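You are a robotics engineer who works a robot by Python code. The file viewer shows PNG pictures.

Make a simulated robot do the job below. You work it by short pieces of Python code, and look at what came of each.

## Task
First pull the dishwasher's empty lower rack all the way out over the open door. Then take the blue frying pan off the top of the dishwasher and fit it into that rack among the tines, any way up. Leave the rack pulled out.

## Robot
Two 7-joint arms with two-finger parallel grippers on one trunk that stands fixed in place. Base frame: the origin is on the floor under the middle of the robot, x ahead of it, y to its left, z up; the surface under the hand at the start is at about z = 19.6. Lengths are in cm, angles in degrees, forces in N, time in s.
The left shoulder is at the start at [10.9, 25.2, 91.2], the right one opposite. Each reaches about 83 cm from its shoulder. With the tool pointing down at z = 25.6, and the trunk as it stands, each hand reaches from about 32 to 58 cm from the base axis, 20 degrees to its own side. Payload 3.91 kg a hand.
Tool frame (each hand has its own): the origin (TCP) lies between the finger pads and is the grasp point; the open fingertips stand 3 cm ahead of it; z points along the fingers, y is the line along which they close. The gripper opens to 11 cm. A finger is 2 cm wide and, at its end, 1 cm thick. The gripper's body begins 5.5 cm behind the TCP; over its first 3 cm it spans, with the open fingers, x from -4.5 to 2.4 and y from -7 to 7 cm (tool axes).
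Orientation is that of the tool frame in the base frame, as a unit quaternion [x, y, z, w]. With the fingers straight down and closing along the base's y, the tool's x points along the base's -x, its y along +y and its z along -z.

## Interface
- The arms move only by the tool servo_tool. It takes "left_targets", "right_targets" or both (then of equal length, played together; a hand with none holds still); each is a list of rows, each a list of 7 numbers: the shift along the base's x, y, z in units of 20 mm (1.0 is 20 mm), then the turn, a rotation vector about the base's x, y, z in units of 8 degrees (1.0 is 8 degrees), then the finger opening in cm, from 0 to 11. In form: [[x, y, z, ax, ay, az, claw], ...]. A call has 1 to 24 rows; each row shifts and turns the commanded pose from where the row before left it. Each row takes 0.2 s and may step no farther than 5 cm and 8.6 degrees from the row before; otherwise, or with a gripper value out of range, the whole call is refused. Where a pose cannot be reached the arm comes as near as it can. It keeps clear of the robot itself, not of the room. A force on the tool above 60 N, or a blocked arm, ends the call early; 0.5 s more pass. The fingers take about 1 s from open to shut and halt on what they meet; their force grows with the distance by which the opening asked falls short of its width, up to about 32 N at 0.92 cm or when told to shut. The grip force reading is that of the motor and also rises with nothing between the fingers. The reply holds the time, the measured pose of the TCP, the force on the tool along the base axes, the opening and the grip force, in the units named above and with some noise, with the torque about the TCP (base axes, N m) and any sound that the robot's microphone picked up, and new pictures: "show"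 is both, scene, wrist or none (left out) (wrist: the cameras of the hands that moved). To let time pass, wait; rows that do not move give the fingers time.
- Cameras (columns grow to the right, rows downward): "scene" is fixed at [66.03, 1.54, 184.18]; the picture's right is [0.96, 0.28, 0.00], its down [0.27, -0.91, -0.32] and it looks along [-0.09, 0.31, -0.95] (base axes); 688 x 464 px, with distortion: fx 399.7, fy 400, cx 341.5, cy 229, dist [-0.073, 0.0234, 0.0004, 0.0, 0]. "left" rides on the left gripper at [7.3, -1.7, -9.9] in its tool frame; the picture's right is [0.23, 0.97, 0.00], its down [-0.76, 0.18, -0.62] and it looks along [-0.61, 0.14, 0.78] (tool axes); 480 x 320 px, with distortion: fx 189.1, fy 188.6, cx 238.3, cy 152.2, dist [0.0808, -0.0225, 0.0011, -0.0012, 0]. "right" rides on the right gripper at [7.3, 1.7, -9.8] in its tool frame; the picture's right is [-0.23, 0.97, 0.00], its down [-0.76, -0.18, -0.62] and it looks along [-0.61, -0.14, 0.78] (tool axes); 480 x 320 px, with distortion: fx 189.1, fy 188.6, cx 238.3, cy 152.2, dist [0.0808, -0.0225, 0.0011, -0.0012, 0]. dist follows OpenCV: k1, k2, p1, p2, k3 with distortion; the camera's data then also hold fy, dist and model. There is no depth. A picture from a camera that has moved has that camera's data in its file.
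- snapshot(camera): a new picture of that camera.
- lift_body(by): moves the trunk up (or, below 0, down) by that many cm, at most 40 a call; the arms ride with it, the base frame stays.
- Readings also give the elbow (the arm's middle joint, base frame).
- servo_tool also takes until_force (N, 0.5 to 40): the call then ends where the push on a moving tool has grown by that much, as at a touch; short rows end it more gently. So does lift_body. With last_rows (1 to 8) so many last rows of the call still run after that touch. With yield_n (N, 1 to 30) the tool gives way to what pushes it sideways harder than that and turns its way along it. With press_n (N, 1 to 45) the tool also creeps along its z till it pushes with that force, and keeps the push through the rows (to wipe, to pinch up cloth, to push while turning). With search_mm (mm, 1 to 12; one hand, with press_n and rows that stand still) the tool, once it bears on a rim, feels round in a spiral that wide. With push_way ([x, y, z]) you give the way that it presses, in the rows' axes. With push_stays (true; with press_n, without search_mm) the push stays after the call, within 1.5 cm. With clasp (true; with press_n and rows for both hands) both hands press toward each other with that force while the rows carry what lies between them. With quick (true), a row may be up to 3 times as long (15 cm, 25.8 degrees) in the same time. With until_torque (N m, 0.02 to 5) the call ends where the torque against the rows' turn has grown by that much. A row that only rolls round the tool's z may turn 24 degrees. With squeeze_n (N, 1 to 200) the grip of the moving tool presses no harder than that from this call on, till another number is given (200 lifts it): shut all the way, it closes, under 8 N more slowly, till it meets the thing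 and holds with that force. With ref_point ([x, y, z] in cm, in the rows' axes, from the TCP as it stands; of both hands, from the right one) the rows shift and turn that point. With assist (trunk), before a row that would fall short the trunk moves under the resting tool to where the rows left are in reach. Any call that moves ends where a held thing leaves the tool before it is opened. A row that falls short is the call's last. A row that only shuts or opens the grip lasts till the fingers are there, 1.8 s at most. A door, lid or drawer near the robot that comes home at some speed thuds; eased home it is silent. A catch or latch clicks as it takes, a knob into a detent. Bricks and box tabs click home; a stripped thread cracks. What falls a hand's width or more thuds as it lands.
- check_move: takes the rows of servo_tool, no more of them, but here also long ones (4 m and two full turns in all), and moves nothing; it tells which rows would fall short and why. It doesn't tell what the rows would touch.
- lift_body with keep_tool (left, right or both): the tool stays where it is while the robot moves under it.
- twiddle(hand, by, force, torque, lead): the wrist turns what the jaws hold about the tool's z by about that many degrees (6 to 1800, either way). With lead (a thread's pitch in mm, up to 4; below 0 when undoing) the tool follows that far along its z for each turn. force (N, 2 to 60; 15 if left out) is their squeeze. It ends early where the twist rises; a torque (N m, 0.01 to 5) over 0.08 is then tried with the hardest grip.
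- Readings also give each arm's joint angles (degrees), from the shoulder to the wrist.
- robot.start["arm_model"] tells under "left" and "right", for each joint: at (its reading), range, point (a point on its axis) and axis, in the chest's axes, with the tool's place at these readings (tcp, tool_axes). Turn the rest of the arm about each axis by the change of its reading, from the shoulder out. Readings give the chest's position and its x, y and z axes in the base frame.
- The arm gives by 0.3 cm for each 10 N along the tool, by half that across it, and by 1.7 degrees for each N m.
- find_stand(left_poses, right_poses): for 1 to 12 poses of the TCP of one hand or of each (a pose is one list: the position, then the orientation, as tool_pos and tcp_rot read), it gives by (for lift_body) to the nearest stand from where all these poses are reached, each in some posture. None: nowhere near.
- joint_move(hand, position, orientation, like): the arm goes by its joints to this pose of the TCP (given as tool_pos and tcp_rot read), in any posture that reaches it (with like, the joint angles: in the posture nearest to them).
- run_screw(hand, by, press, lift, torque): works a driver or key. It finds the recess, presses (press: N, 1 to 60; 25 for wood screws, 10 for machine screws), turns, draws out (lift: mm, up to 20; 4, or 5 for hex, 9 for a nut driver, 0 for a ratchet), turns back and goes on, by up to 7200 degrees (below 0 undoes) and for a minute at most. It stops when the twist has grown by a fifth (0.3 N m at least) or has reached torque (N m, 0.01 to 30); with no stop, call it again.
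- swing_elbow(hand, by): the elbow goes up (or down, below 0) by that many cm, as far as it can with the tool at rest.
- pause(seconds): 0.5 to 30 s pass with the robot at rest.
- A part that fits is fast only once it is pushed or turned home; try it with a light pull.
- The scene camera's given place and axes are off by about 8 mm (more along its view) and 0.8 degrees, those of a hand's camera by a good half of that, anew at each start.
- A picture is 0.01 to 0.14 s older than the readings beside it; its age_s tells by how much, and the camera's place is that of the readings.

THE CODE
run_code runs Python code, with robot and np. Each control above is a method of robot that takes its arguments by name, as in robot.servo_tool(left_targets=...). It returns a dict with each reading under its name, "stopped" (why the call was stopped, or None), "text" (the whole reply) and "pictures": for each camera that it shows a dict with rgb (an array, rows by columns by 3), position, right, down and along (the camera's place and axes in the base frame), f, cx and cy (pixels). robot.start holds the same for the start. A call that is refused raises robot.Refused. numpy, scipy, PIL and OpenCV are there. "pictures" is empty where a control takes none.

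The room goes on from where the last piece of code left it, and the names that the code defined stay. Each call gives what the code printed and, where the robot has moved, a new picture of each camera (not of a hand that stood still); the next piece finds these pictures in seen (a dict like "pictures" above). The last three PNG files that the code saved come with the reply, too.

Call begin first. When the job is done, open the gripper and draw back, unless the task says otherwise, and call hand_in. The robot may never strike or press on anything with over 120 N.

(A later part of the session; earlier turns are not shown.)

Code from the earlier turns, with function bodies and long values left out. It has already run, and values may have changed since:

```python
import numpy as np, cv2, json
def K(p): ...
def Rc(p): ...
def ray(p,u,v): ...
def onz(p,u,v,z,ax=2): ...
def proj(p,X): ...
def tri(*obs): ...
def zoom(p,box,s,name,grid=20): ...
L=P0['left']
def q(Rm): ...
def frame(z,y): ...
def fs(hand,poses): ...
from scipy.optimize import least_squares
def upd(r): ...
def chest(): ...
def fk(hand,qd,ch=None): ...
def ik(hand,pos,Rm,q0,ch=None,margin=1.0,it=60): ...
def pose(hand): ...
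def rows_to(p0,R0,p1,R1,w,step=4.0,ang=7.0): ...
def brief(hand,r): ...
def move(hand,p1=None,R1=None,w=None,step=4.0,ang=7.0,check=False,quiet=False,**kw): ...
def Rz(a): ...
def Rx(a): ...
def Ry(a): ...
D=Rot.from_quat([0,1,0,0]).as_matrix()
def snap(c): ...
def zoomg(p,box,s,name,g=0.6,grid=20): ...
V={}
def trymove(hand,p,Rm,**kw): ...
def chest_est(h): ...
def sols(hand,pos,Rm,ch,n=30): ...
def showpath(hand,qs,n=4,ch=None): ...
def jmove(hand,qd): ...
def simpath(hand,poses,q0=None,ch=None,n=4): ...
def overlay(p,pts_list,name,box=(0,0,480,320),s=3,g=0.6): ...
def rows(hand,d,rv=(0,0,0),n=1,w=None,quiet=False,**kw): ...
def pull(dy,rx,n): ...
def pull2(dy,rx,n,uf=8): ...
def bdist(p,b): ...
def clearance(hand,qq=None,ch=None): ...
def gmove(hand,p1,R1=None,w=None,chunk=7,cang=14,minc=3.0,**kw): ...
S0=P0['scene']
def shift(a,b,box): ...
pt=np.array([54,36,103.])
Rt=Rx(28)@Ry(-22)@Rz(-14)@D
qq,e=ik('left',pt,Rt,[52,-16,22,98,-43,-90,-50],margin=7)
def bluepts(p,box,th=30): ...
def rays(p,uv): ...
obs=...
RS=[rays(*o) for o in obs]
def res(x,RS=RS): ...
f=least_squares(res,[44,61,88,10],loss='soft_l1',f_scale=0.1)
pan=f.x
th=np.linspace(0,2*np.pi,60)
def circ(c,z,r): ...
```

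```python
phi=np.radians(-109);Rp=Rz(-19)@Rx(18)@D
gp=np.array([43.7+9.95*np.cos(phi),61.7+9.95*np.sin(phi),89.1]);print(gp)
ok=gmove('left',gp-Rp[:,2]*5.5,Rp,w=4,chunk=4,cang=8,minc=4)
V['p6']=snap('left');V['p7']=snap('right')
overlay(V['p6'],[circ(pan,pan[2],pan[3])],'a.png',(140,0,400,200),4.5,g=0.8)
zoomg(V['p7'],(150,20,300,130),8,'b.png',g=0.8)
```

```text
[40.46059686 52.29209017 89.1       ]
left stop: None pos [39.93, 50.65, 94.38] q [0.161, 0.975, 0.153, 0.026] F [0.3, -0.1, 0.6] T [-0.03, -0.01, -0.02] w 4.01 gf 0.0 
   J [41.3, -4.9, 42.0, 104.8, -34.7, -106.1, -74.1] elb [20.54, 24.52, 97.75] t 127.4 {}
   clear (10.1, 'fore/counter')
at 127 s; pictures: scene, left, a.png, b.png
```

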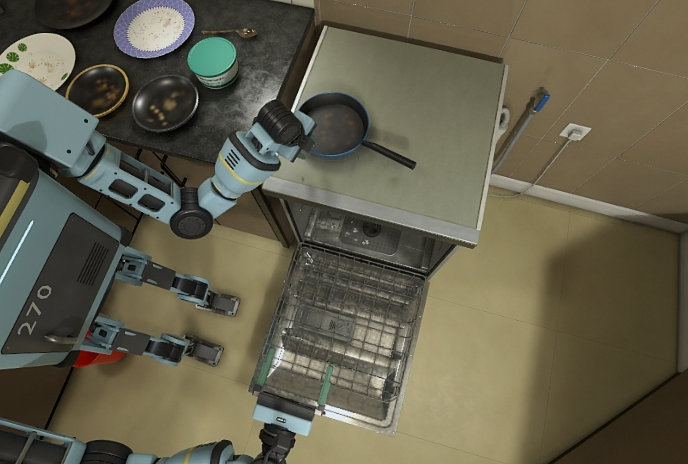

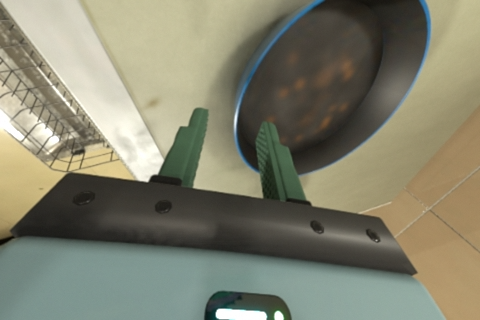

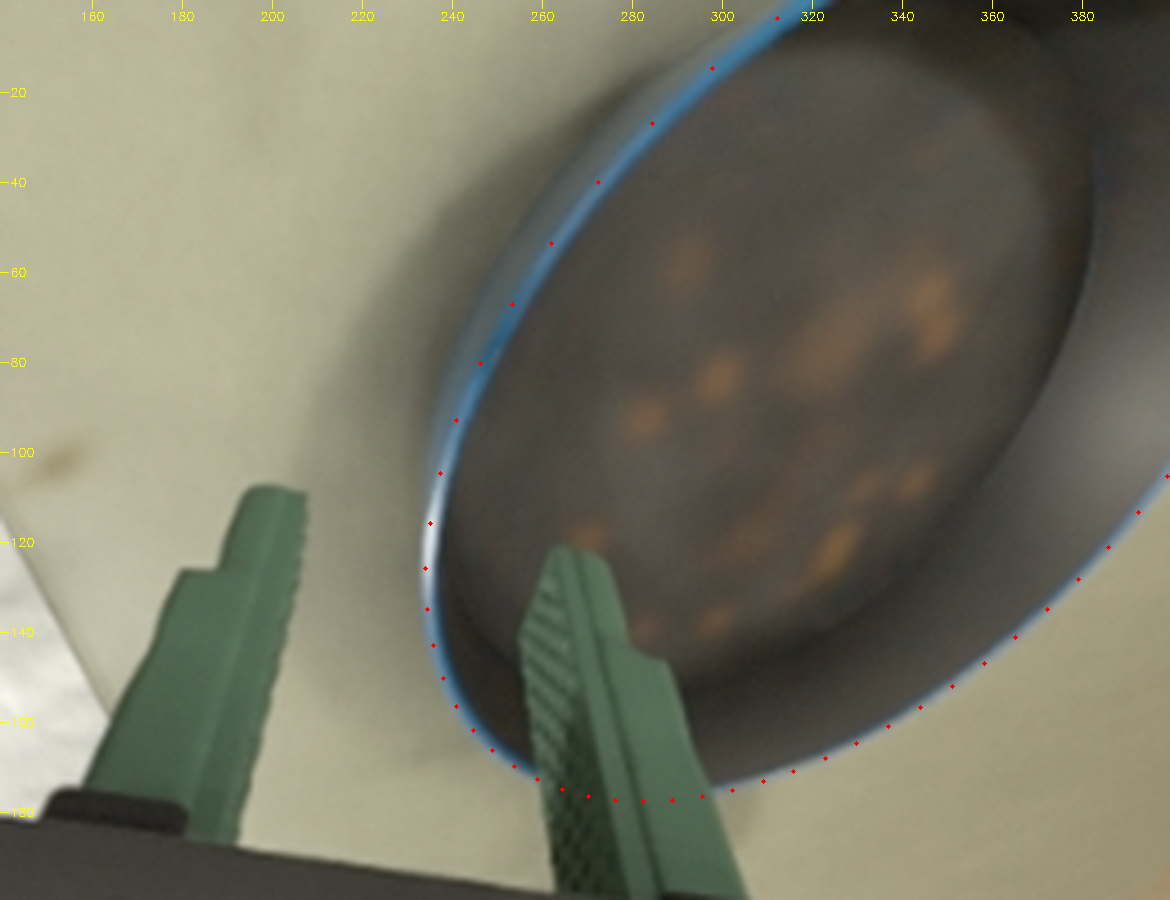

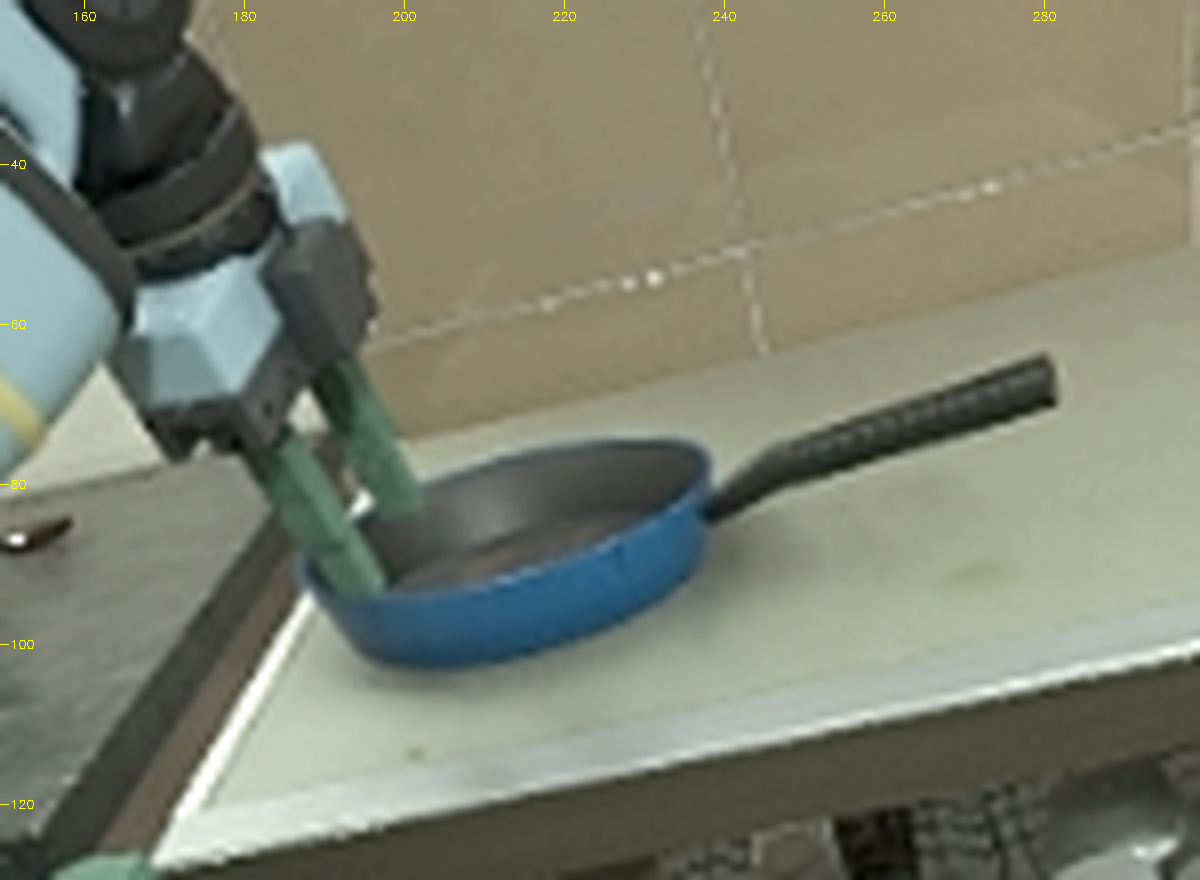

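```python
r=move('left',gp-Rp[:,2]*2.5,Rp,w=3,step=1.5,until_force=4)
if not r['stopped']: r=move('left',gp+Rp[:,2]*0.1,Rp,w=2.6,step=0.5,until_force=3)
print(clearance('left'))
if not r['stopped']:
    r=rows('left',[0,0,0],n=4,w=0)
V['p8']=snap('right');zoomg(V['p8'],(150,20,300,130),8,'b.png',g=0.8)
```

```text
left stop: None pos [40.19, 51.67, 91.42] q [0.161, 0.975, 0.153, 0.026] F [0.8, 0.1, 0.4] T [0.0, 0.01, 0.02] w 3.04 gf 0.1 
   J [40.2, -5.0, 44.5, 101.1, -33.3, -101.0, -73.4] elb [20.09, 24.48, 97.6] t 129.0 {}
left stop: None pos [40.52, 52.16, 89.05] q [0.166, 0.974, 0.152, 0.026] F [-1.2, -0.3, 0.5] T [0.02, -0.02, 0.01] w 2.61 gf 0.1 
   J [39.0, -4.4, 45.4, 97.5, -31.5, -97.2, -72.5] elb [19.44, 25.1, 97.35] t 130.5 {}
(7.6, 'fore/counter')
left stop: None pos [40.52, 52.16, 89.1] q [0.165, 0.974, 0.152, 0.027] F [-1.2, -0.3, 0.2] T [-0.25, -0.06, 0.02] w 0.47 gf 31.5 
   J [39.1, -4.4, 45.5, 97.5, -31.5, -97.3, -72.5] elb [19.44, 25.1, 97.35] t 131.9 {}
at 132 s; pictures: scene, left, b.png
```

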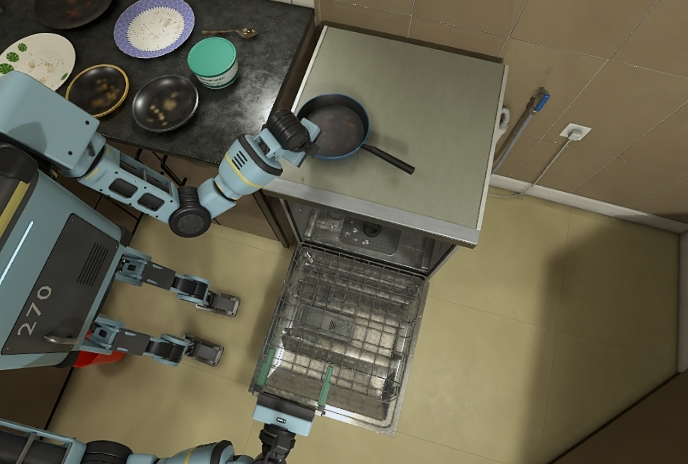

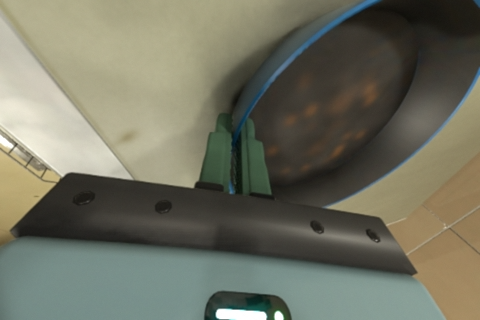

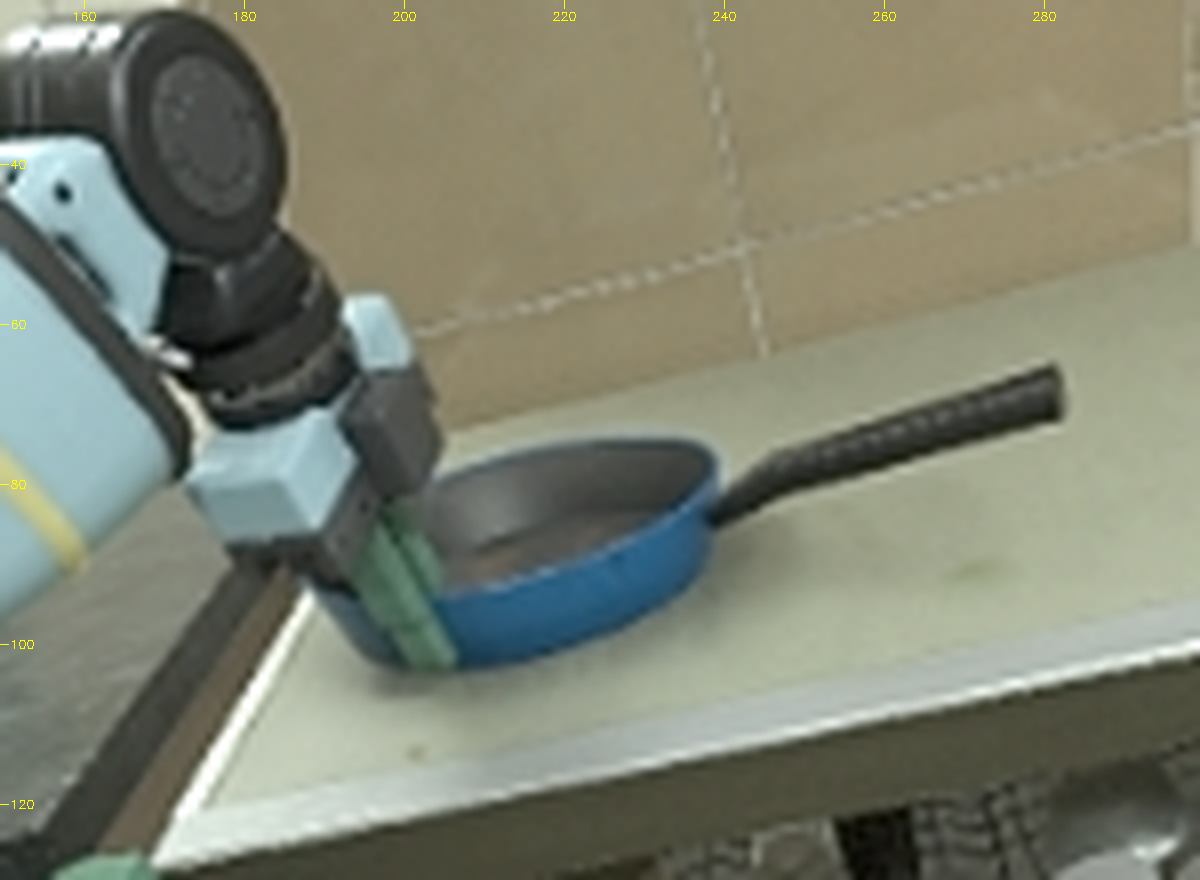

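```python
V['g0']=seen['left'];G0=pose('left')
r=rows('left',[0,0,3],n=8)
r=upd(robot.pause(seconds=1));brief('left',r)
V['g1']=snap('left');V['p9']=snap('right');zoomg(V['p9'],(150,20,300,130),8,'b.png',g=0.8)
```

```text
left stop: None pos [40.43, 52.32, 92.16] q [0.166, 0.974, 0.152, 0.026] F [-0.1, 0.0, -3.3] T [-0.39, 0.33, -0.01] w 0.47 gf 32.5 
   J [41.0, -3.5, 44.1, 100.4, -32.7, -102.1, -74.0] elb [20.41, 25.45, 97.91] t 133.8 {}
left stop: None pos [40.42, 52.31, 92.11] q [0.166, 0.974, 0.151, 0.024] F [-0.3, 0.0, -5.2] T [-0.4, 0.33, 0.0] w 0.47 gf 31.8 
   J [41.0, -3.5, 44.2, 100.3, -32.7, -102.1, -73.9] elb [20.3, 24.89, 97.55] t 134.8 {}
at 135 s; pictures: scene, left, b.png
```

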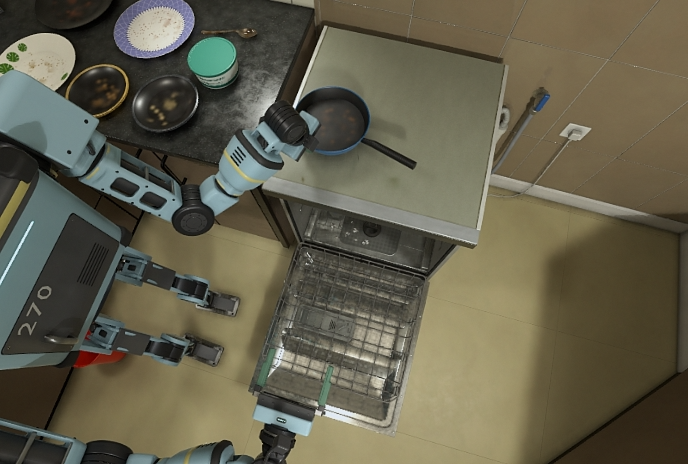

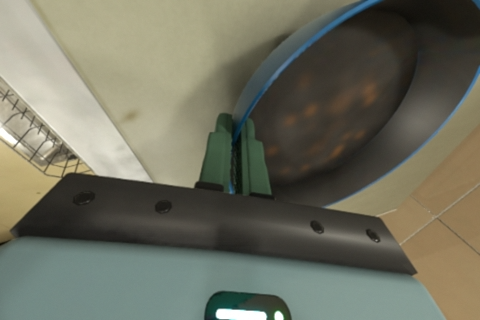

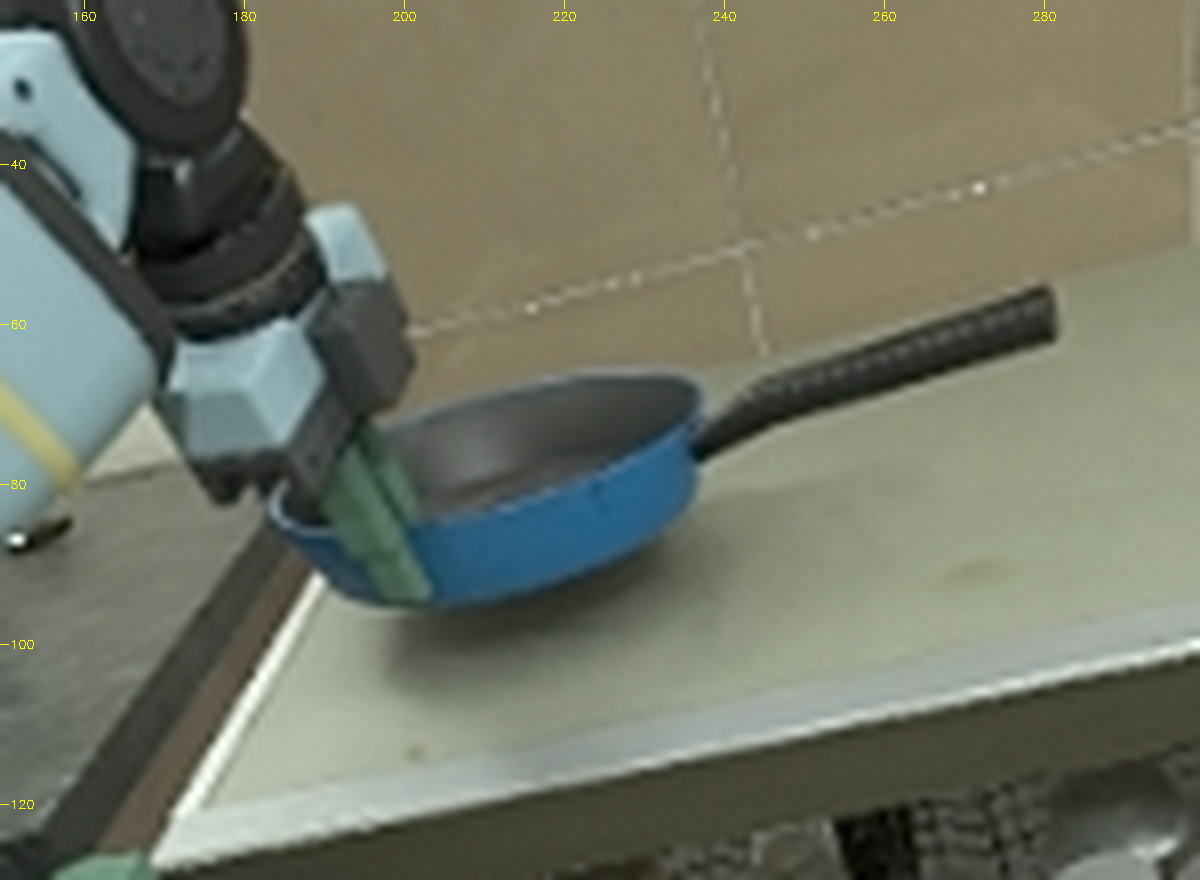

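```python
def fit_rim(views,c0,n0,R=10.1,prior=None):
    RS=[rays(p,uv) for p,uv in views]
    n0=np.array(n0,float);a=np.cross(n0,[1,0,0.]);a/=np.linalg.norm(a);b=np.cross(n0,a)
    def un(x):
        n=n0+x[3]*a+x[4]*b;return x[:3],n/np.linalg.norm(n)
    def res(x):
        c,n=un(x);out=[]
        for o,d in RS:
            P=o+d*(((c-o)@n)/(d@n))[:,None];out.append((np.linalg.norm(P-c,axis=1)-R)/np.sqrt(len(d))*10)
        if prior is not None: out.append(prior(c,n))
        return np.concatenate(out)
    f=least_squares(res,np.r_[c0,0,0],loss='soft_l1',f_scale=0.05);return un(f.x)
p,Rr=pose('left')
uv=bluepts(V['g1'],(230,0,480,215),45)
c,n=fit_rim([(V['g1'],uv)],[44.3,61.4,92.1],[0,0,1]);print(c.round(2),n.round(3),'tool frame',(Rr.T@(c-p)).round(2),(Rr.T@n).round(3))
print('hend',onz(V['p9'],281,58.5,94.6).round(1), onz(V['p7'],281,67,91.6).round(1),onz(seen['scene'],415.5,165.5,94.6).round(1),onz(S0,414.5,165.5,91.6).round(1))
trymove('right',[52,-28,88],Rx(75)@Rz(-90)@D)
Rq=Rx(-32)@Rz(3)@D
qq=simpath('left',[([46,40,94],Rp),([54,16,93],Rz(-5)@Rx(18)@D),([54,14,84],Rx(-5)@Rz(3)@D),([52,12,80],Rq)]);print(clearance('left',qq))
```

```text
[43.84 61.37 92.14] [ 0.008 -0.007  1.   ] tool frame [-0.23  9.23  2.9 ] [-0.007  0.299 -0.954]
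hend [67.4 49.8 94.6] [67.6 52.6 91.6] [70.6 51.7 94.6] [70.5 53.3 91.6]
every row is in reach
right stop: None pos [51.86, -28.12, 88.08] q [0.561, 0.559, 0.432, -0.431] F [0.2, -0.3, 0.0] T [-0.01, 0.0, -0.01] w 11.0 gf 0.1 
   J [56.3, 27.8, -37.0, 26.9, -59.4, 94.2, -113.6] elb [24.93, -39.21, 106.06] t 137.0 {}
[46 40 94] err 0.0 [  43.  -16.   33.  100.  -44. -103.  -62.] elb [21. 18. 99.] wr [ 44.  34. 112.]
[54 16 93] err 0.0 [  50.  -22.    5.   69.  -40. -108.   -8.] elb [ 24.  13. 104.] wr [ 53.  10. 111.]
[54 14 84] err 0.0 [ 49. -22.  19.  62. -24. -96.  -2.] elb [ 23.  14. 102.] wr [ 54.  16. 103.]
[52 12 80] err 0.0 [ 46. -20.  33.  60.  -3. -94. -13.] elb [ 22.  15. 101.] wr [52. 22. 96.]
(13.6, 'fore/top')
at 137 s; pictures: scene, right
```

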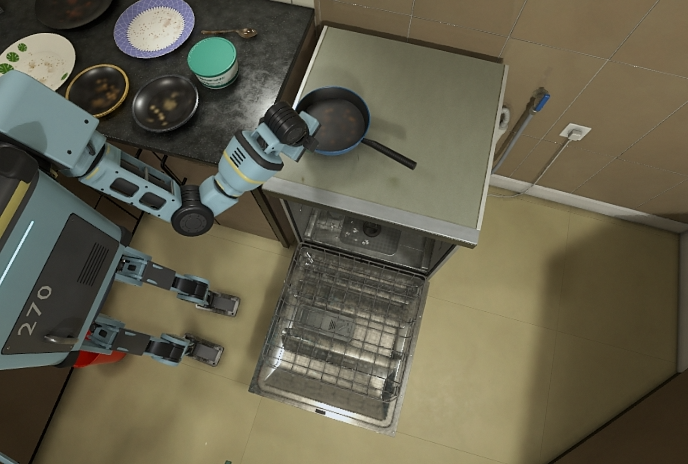

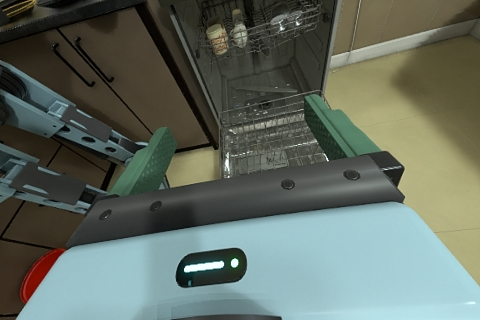

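```python
pc_t=Rr.T@(np.array([43.85,61.5,92.1])-p);pn_t=Rr.T@np.array([0.004,-0.004,1.]);ph_t=Rr.T@(np.array([67.7,50.7,94.5])-p)
def pan_pts(p,Rr):
    c=p+Rr@pc_t;n=Rr@pn_t;n=n/np.linalg.norm(n);h=p+Rr@ph_t
    a=(h-c)-n*((h-c)@n);a/=np.linalg.norm(a);b=np.cross(n,a)
    ring=lambda r,z:c+n*z+r*(np.outer(np.cos(th),a)+np.outer(np.sin(th),b))
    hl=np.array([c+a*10-n*1.3+(c+a*13.5+n*0.7-(c+a*10-n*1.3))*s for s in(0,.5)]+[c+a*13.5+n*0.7+(h-(c+a*13.5+n*0.7))*s for s in np.linspace(0,1,8)])
    return dict(rim=ring(10.15,0),heel=ring(8.9,-3.6),bot=ring(8.3,-4.1),handle=hl,c=c,n=n,a=a)
ok=gmove('left',[46,40,94],Rp,chunk=5,minc=4,step=1.5)
if ok: ok=gmove('left',[54,14,94],Rz(-5)@Rx(14)@D,chunk=5,minc=4,step=1.5)
pp=pan_pts(*pose('left'));print(pp['rim'].max(0),pp['bot'].min(0))
```

```text
left stop: None pos [45.97, 40.09, 93.87] q [0.164, 0.974, 0.154, 0.025] F [0.3, 0.2, -5.0] T [-0.37, 0.37, -0.04] w 0.47 gf 32.1 
   J [43.1, -15.2, 32.1, 100.0, -42.9, -103.4, -61.8] elb [20.93, 18.17, 99.37] t 140.6 {}
   clear (16.3, 'fore/counter')
left stop: None pos [53.91, 14.05, 93.88] q [0.046, 0.991, 0.122, 0.006] F [1.1, -0.6, -4.8] T [-0.44, 0.25, 0.0] w 0.47 gf 32.0 
   J [51.4, -14.4, -8.0, 69.4, -21.0, -114.0, 2.0] elb [24.8, 16.74, 103.01] t 147.3 {}
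   clear (22.9, 'upper/counter')
[65.15896209 33.89788214 93.86728801] [46.68956622 15.24932256 88.67645591]
at 147 s; pictures: scene, left
```

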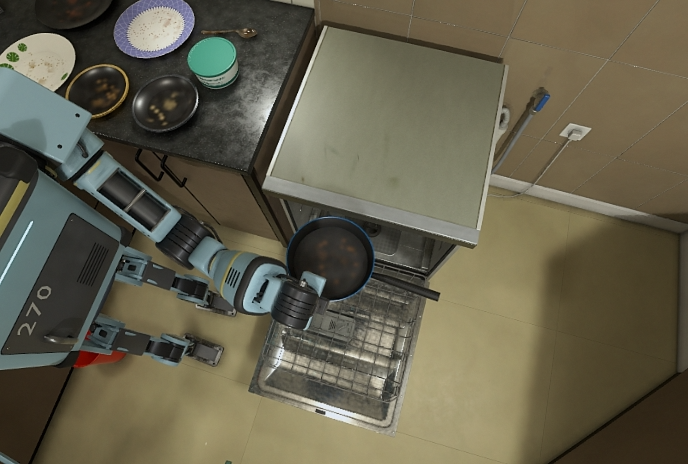

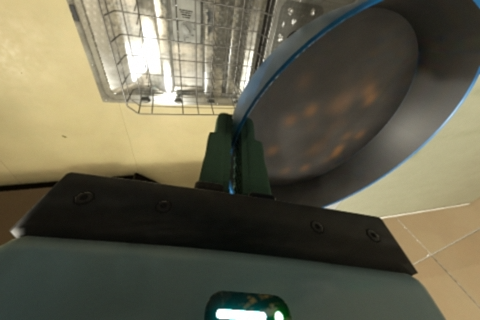

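```python
def tool_for(theta,roll,heel):
    t=np.radians(theta);f=np.radians(roll)
    n=np.array([0,np.sin(t),np.cos(t)]);s=np.array([0,np.cos(t),-np.sin(t)]);a=np.cos(f)*np.array([1.,0,0])+np.sin(f)*s
    nt=pn_t/np.linalg.norm(pn_t);at=(ph_t-pc_t)-nt*((ph_t-pc_t)@nt);at/=np.linalg.norm(at)
    Rm=np.column_stack([a,np.cross(n,a),n])@np.column_stack([at,np.cross(nt,at),nt]).T
    c=np.array(heel,float)-8.9*s+3.6*n
    return c-Rm@pc_t,Rm
for cx_ in (47.7,53.7):
  for hh in (0,-8):
    print(cx_,hh)
    ch=chest_est(hh)
    P1,R1=tool_for(60,8,[cx_,18.2,38]);P2,R2=tool_for(60,8,[cx_,18.2,23.4]);P3,R3=tool_for(48,10,[cx_,19.3,23.4])
    q0_,e=ik('left',P1,R1,[55,-5,0,95,20,-95,0],ch)
    qq=simpath('left',[(P1,R1),(P2,R2),(P3,R3),(P3-R3[:,2]*8,R3)],q0=q0_,ch=ch);print(clearance('left',qq,ch))
print(R2.round(2),R3.round(2))
for P_,R_ in((P2,R2),(P3,R3)):
    pp=pan_pts(P_,R_);print('rim max y',pp['rim'][:,1].max().round(1),'top',pp['rim'][:,2].max().round(1),'hend',pp['handle'][-1].round(1),'low',min(pp['heel'][:,2].min(),pp['bot'][:,2].min()).round(1))
```

```text
47.7 0
[49.7 12.1 55.8] err 0.0 [  54.   -2.    2.  101.   45. -113.   29.] elb [22. 24. 60.] wr [51. 25. 70.]
[49.7 12.1 41.2] err 0.0 [ 52.  -1.   1.  77.  42. -93.  11.] elb [20. 25. 59.] wr [51. 25. 55.]
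[50.1  9.7 39.5] err 0.0 [ 53.  -3.  -6.  76.  30. -90.  19.] elb [21. 23. 59.] wr [51. 19. 56.]
[50.7 13.8 46.4] err 0.0 [  54.    0.   -3.   88.   33. -102.   23.] elb [21. 25. 59.] wr [52. 24. 63.]
(9.3, 'upper/counter')
47.7 -8
[49.7 12.1 55.8] err 0.0 [  63.    9.   -7.  112.   62. -112.   50.] elb [26. 30. 53.] wr [51. 25. 70.]
[49.7 12.1 41.2] err 0.0 [ 54.  10. -11.  95.  55. -95.  30.] elb [21. 31. 51.] wr [51. 25. 55.]
[50.1  9.7 39.5] err 0.0 [ 57.   8. -18.  94.  43. -96.  38.] elb [22. 29. 52.] wr [51. 19. 56.]
[50.7 13.8 46.4] err 0.0 [  60.   12.  -13.  103.   48. -107.   42.] elb [24. 31. 52.] wr [52. 24. 63.]
(3.3, 'elbow/counter')
53.7 0
[55.7 12.1 55.8] err 0.0 [  65.   -9.   10.   86.   34. -114.   19.] elb [27. 21. 62.] wr [57. 25. 70.]
[55.7 12.1 41.2] err 0.0 [ 64.  -5.  10.  60.  33. -92.   3.] elb [27. 23. 62.] wr [57. 25. 55.]
[56.1  9.7 39.5] err 0.0 [ 65.  -8.   3.  58.  22. -88.  12.] elb [27. 21. 62.] wr [57. 19. 56.]
[56.7 13.8 46.4] err 0.0 [  65.   -6.    5.   72.   24. -101.   15.] elb [27. 22. 62.] wr [58. 24. 63.]
(9.9, 'upper/counter')
53.7 -8
[55.7 12.1 55.8] err 0.0 [  71.    5.   -5.   99.   57. -113.   43.] elb [30. 28. 55.] wr [57. 25. 70.]
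[55.7 12.1 41.2] err 0.0 [ 64.   6.  -8.  81.  52. -96.  24.] elb [26. 28. 53.] wr [57. 25. 55.]
[56.1  9.7 39.5] err 0.0 [ 67.   4. -15.  80.  41. -95.  32.] elb [28. 27. 53.] wr [57. 19. 56.]
[56.7 13.8 46.4] err 0.0 [  69.    8.  -11.   89.   45. -106.   36.] elb [29. 29. 54.] wr [58. 24. 63.]
(5.6, 'upper/counter')
[[-0.97 -0.22 -0.07]
 [-0.11  0.72 -0.68]
 [ 0.19 -0.65 -0.73]] [[-0.97 -0.25 -0.08]
 [-0.17  0.84 -0.51]
 [ 0.19 -0.48 -0.85]]
rim max y 21.9 top 41.7 hend [79.6 20.9 31. ] low 23.4
rim max y 22.8 top 40.0 hend [79.5 20.9 30.7] low 23.4
at 147 s; pictures: none, as the robot has not moved
```

```python
P1,R1=tool_for(60,8,[48.2,18.0,38])
ok=gmove('left',[53,11,86],Rx(-5)@D,chunk=5,cang=10,minc=4,step=1.5,ang=3.5)
if ok: ok=gmove('left',[P1[0],P1[1],83],R1,chunk=5,cang=10,minc=4,step=1.5,ang=3.5)
```

```text
left stop: None pos [53.09, 11.04, 86.08] q [-0.003, 0.999, -0.043, 0.001] F [0.2, -0.8, -4.1] T [-0.37, 0.18, -0.02] w 0.47 gf 32.7 
   J [46.2, -12.9, -3.4, 65.4, -3.6, -102.2, 9.9] elb [22.88, 17.62, 100.93] t 149.4 {}
   clear (20.8, 'elbow/counter')
left stop: None pos [50.19, 11.97, 83.01] q [-0.087, 0.926, -0.36, -0.072] F [-0.1, -0.2, -3.1] T [-0.19, 0.08, 0.04] w 0.47 gf 31.7 
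   J [41.7, -10.6, 18.1, 62.9, 23.8, -102.6, 5.4] elb [21.39, 20.35, 98.82] t 153.7 {}
   clear (11.8, 'fore/top')
at 154 s; pictures: scene, left
```

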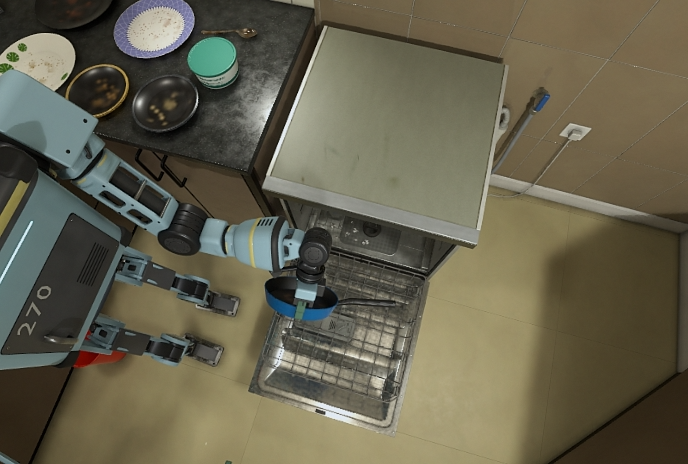

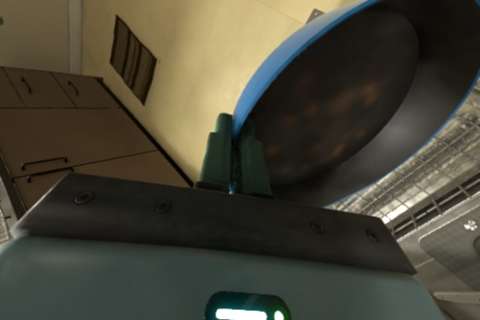

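```python
for by in(-13,-14):
    r=upd(robot.lift_body(by=by));brief('left',r);c=clearance('left');print(c)
    if r['stopped'] or c[0]<5:break
brief('right',r)
pp=pan_pts(*pose('left'));print('low',pp['heel'][:,2].min())
```

```text
left stop: None pos [50.28, 12.02, 70.05] q [-0.087, 0.926, -0.36, -0.071] F [-0.8, -0.1, -3.6] T [-0.13, 0.05, 0.0] w 0.47 gf 32.5 
   J [48.8, -4.7, 5.2, 82.5, 37.9, -105.7, 17.1] elb [20.78, 22.52, 80.95] t 155.8 {}
(7.2, 'fore/top')
left stop: None pos [50.25, 12.05, 56.05] q [-0.086, 0.926, -0.361, -0.073] F [1.0, -0.4, -4.4] T [-0.11, 0.08, -0.02] w 0.47 gf 32.2 
   J [52.3, 2.4, -3.1, 87.2, 47.5, -101.0, 23.1] elb [21.12, 26.5, 66.26] t 158.1 {}
(8.0, 'upper/counter')
right stop: None pos [51.92, -28.03, 61.06] q [0.56, 0.561, 0.431, -0.431] F [0.2, 0.6, -0.1] T [0.04, 0.05, 0.0] w 11.0 gf 0.1 
   J [60.8, 40.4, -27.6, 65.3, -57.0, 84.1, -101.4] elb [22.27, -45.76, 74.74] t 158.1 {}
low 38.21366944786372
at 158 s; pictures: scene, right, left
```

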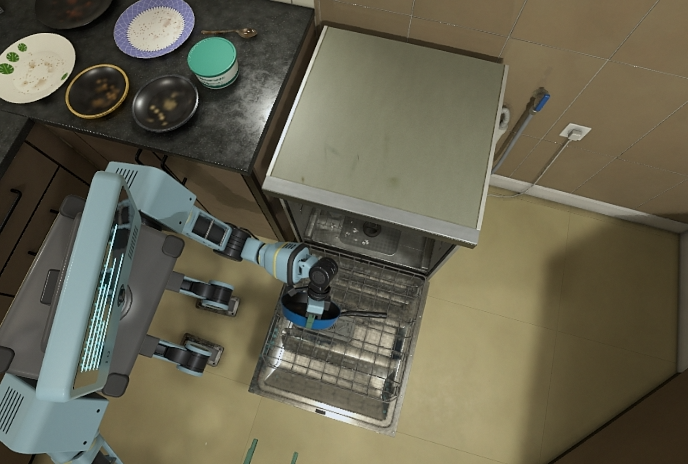

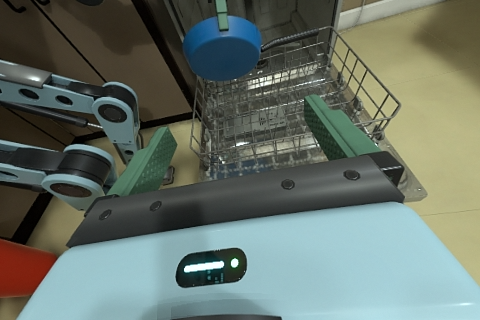

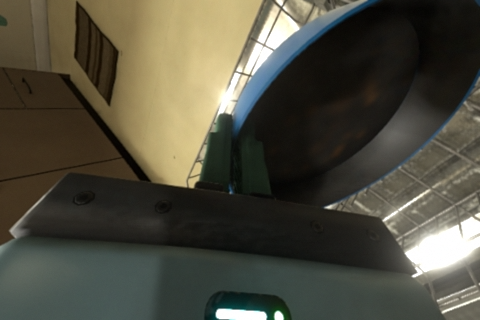

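```python
r=upd(robot.lift_body(by=-4));brief('left',r);print(clearance('left'))
for tp,Rm in (([64,-6,52],Rz(25)@Rx(78)@Rz(-90)@D),([60,-6,52],Rz(15)@Rx(78)@Rz(-90)@D),([56,-6,52],Rx(78)@Rz(-90)@D)):
    if trymove('right',tp,Rm):break
def rackpts(dy=-0.7,dz=-0.45):
    tops=[[78.7-2.97*i,y+dy,31.75+dz] for y in(1.6,12.4,24.2,35) for i in range(14)]
    return tops
def look(name='a.png',box=(120,0,440,200),s=4.4):
    pr=snap('right');pp=pan_pts(*pose('left'))
    overlay(pr,[pp['rim'],pp['bot'],pp['handle'],rackpts(0,0)],name,box,s,g=0.85);return pr
V['q1']=look()
```

```text
left stop: None pos [50.15, 11.88, 51.99] q [-0.087, 0.926, -0.361, -0.072] F [-0.1, 0.2, -5.1] T [-0.2, 0.07, -0.03] w 0.47 gf 32.0 
   J [53.7, 9.4, -10.8, 89.9, 55.3, -95.6, 28.6] elb [21.11, 30.17, 62.41] t 159.2 {}
(4.4, 'elbow/counter')
right hand would fall short: row 5, 6, 7 (row 5: the arm is stretched; short by 3.2 cm and 3.0 degrees; the last pose is in reach with the trunk moved by -10.0 cm; with assist the robot looks for a place from which the rows are in reach)
right hand would fall short: row 7 (row 7: the arm is stretched; short by 3.2 cm and 2.0 degrees; the last pose is in reach with the trunk moved by -10.0 cm; with assist the robot looks for a place from which the rows are in reach)
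every row is in reach
right stop: None pos [55.97, -5.91, 51.85] q [0.548, 0.548, 0.447, -0.448] F [-0.5, -1.0, 0.5] T [-0.03, 0.01, 0.0] w 11.0 gf 0.1 
   J [68.3, 16.1, -36.2, 56.6, -67.0, 68.6, -101.5] elb [28.26, -32.75, 66.15] t 160.9 {}
at 161 s; pictures: scene, right, left, a.png
```

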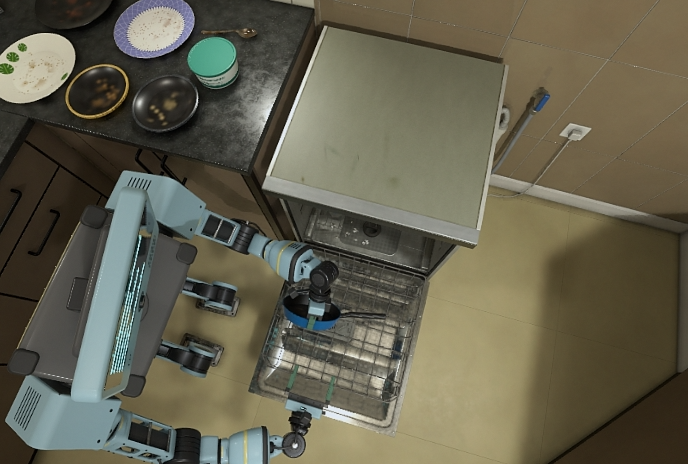

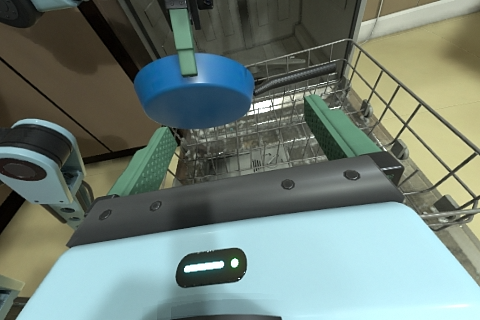

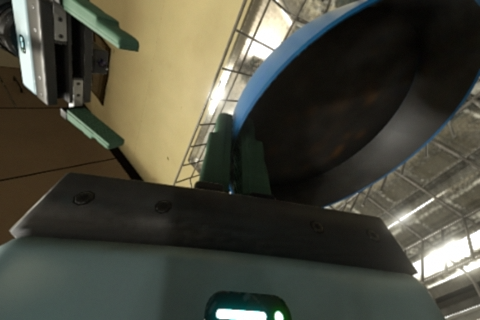

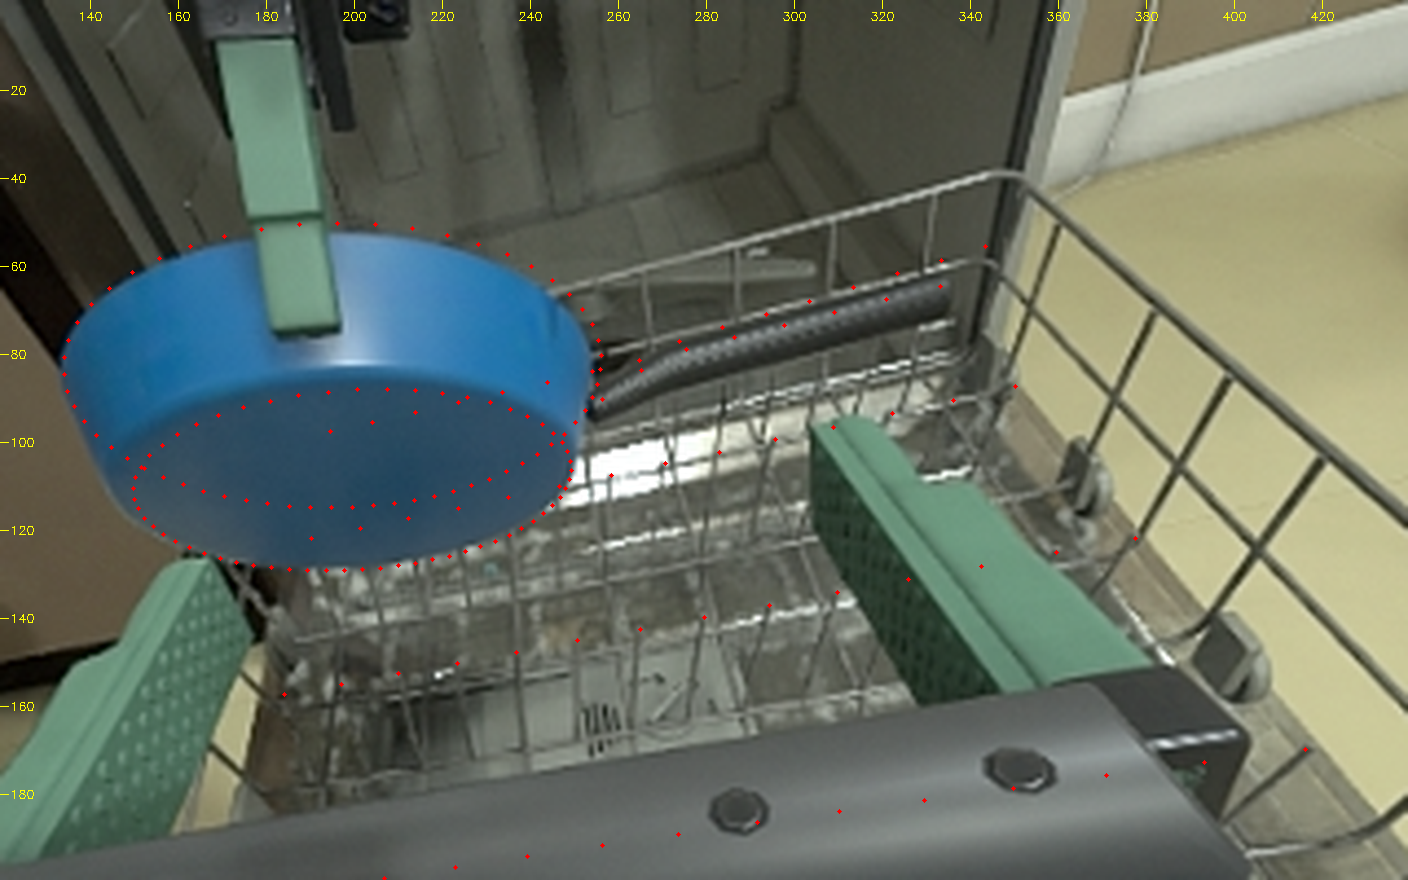

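```python
def lowpt():
    pp=pan_pts(*pose('left'));a=np.vstack([pp['heel'],pp['bot'],pp['rim']]);return a[a[:,2].argmin()].round(2)
P_,R_=tool_for(60,8,[48.2,18.7,32.5]);r=move('left',P_,R_,step=1,until_force=3);print(lowpt(),clearance('left'))
if not r['stopped']:
    P_,R_=tool_for(60,8,[48.2,18.7,26.5]);r=move('left',P_,R_,step=0.6,until_force=3);print(lowpt(),clearance('left'))
r=upd(robot.pause(seconds=0.6));brief('left',r)
V['q2']=look()
```

```text
left stop: None pos [50.24, 12.69, 50.3] q [-0.087, 0.926, -0.36, -0.071] F [-0.4, 0.9, -4.9] T [-0.16, 0.11, -0.02] w 0.47 gf 32.3 
   J [53.3, 9.9, -10.6, 87.3, 55.2, -93.8, 25.9] elb [21.15, 30.57, 62.18] t 162.0 {}
[48.67 18.8  32.47] (4.1, 'elbow/counter')
left stop: None pos [50.23, 12.68, 44.22] q [-0.091, 0.926, -0.359, -0.071] F [0.5, -0.3, -5.3] T [-0.16, 0.12, -0.02] w 0.47 gf 31.5 
   J [53.2, 8.8, -11.6, 76.1, 54.1, -86.3, 18.1] elb [20.84, 29.87, 62.01] t 164.8 {}
[48.56 18.82 26.41] (4.7, 'upper/counter')
left stop: None pos [50.25, 12.7, 44.26] q [-0.091, 0.926, -0.358, -0.071] F [0.7, 0.0, -3.9] T [-0.19, 0.09, 0.03] w 0.47 gf 31.9 
   J [53.2, 8.8, -11.6, 76.2, 54.0, -86.4, 18.1] elb [20.84, 29.87, 62.01] t 165.4 {}
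at 165 s; pictures: scene, left, a.png
```

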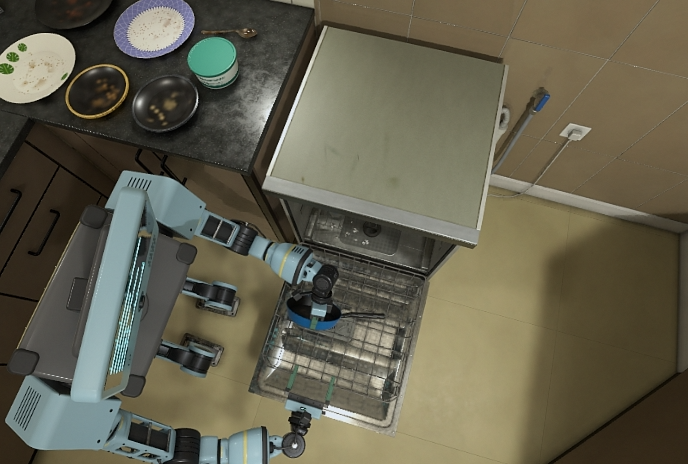

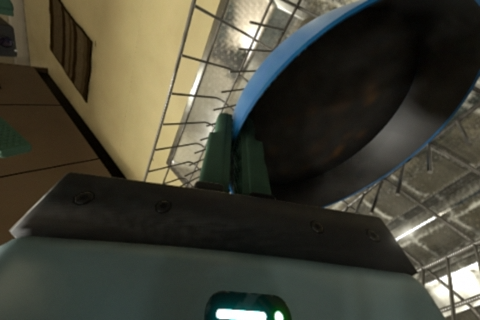

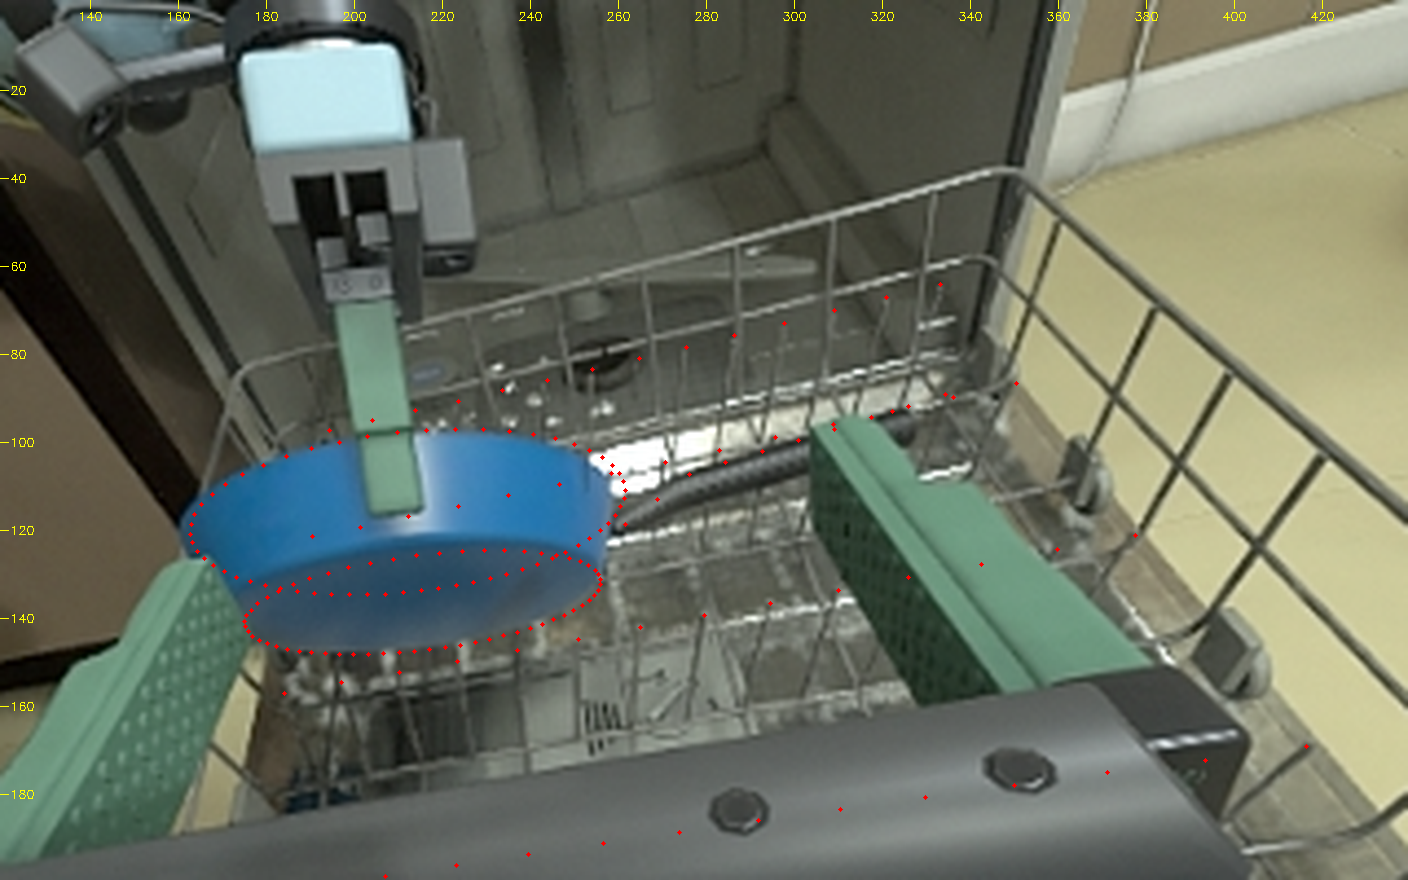

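```python
r=rows('left',[0,0,-4.5],n=18,until_force=2.5);print(lowpt(),clearance('left'))
r=upd(robot.pause(seconds=0.6));brief('left',r)
V['q3']=look()
```

```text
left stop: stopped in row 12 (left hand): the force on the tool changed by as much as was asked; the commanded pose now lies on the row's line, as far along as the tool got pos [50.24, 12.67, 41.8] q [-0.09, 0.927, -0.357, -0.069] F [0.3, 0.3, -3.1] T [-0.1, 0.05, -0.03] w 0.47 gf 32.1 
   J [53.9, 8.2, -11.9, 70.6, 53.9, -83.3, 14.3] elb [21.44, 29.27, 61.99] t 168.4 {}
[48.65 18.9  24.02] (5.1, 'upper/counter')
left stop: None pos [50.24, 12.67, 41.8] q [-0.09, 0.927, -0.357, -0.069] F [0.5, -0.1, -3.7] T [-0.13, 0.05, -0.01] w 0.47 gf 31.9 
   J [54.0, 8.2, -11.9, 70.5, 53.9, -83.3, 14.3] elb [21.44, 29.27, 61.99] t 169.0 {}
at 169 s; pictures: scene, left, a.png
```

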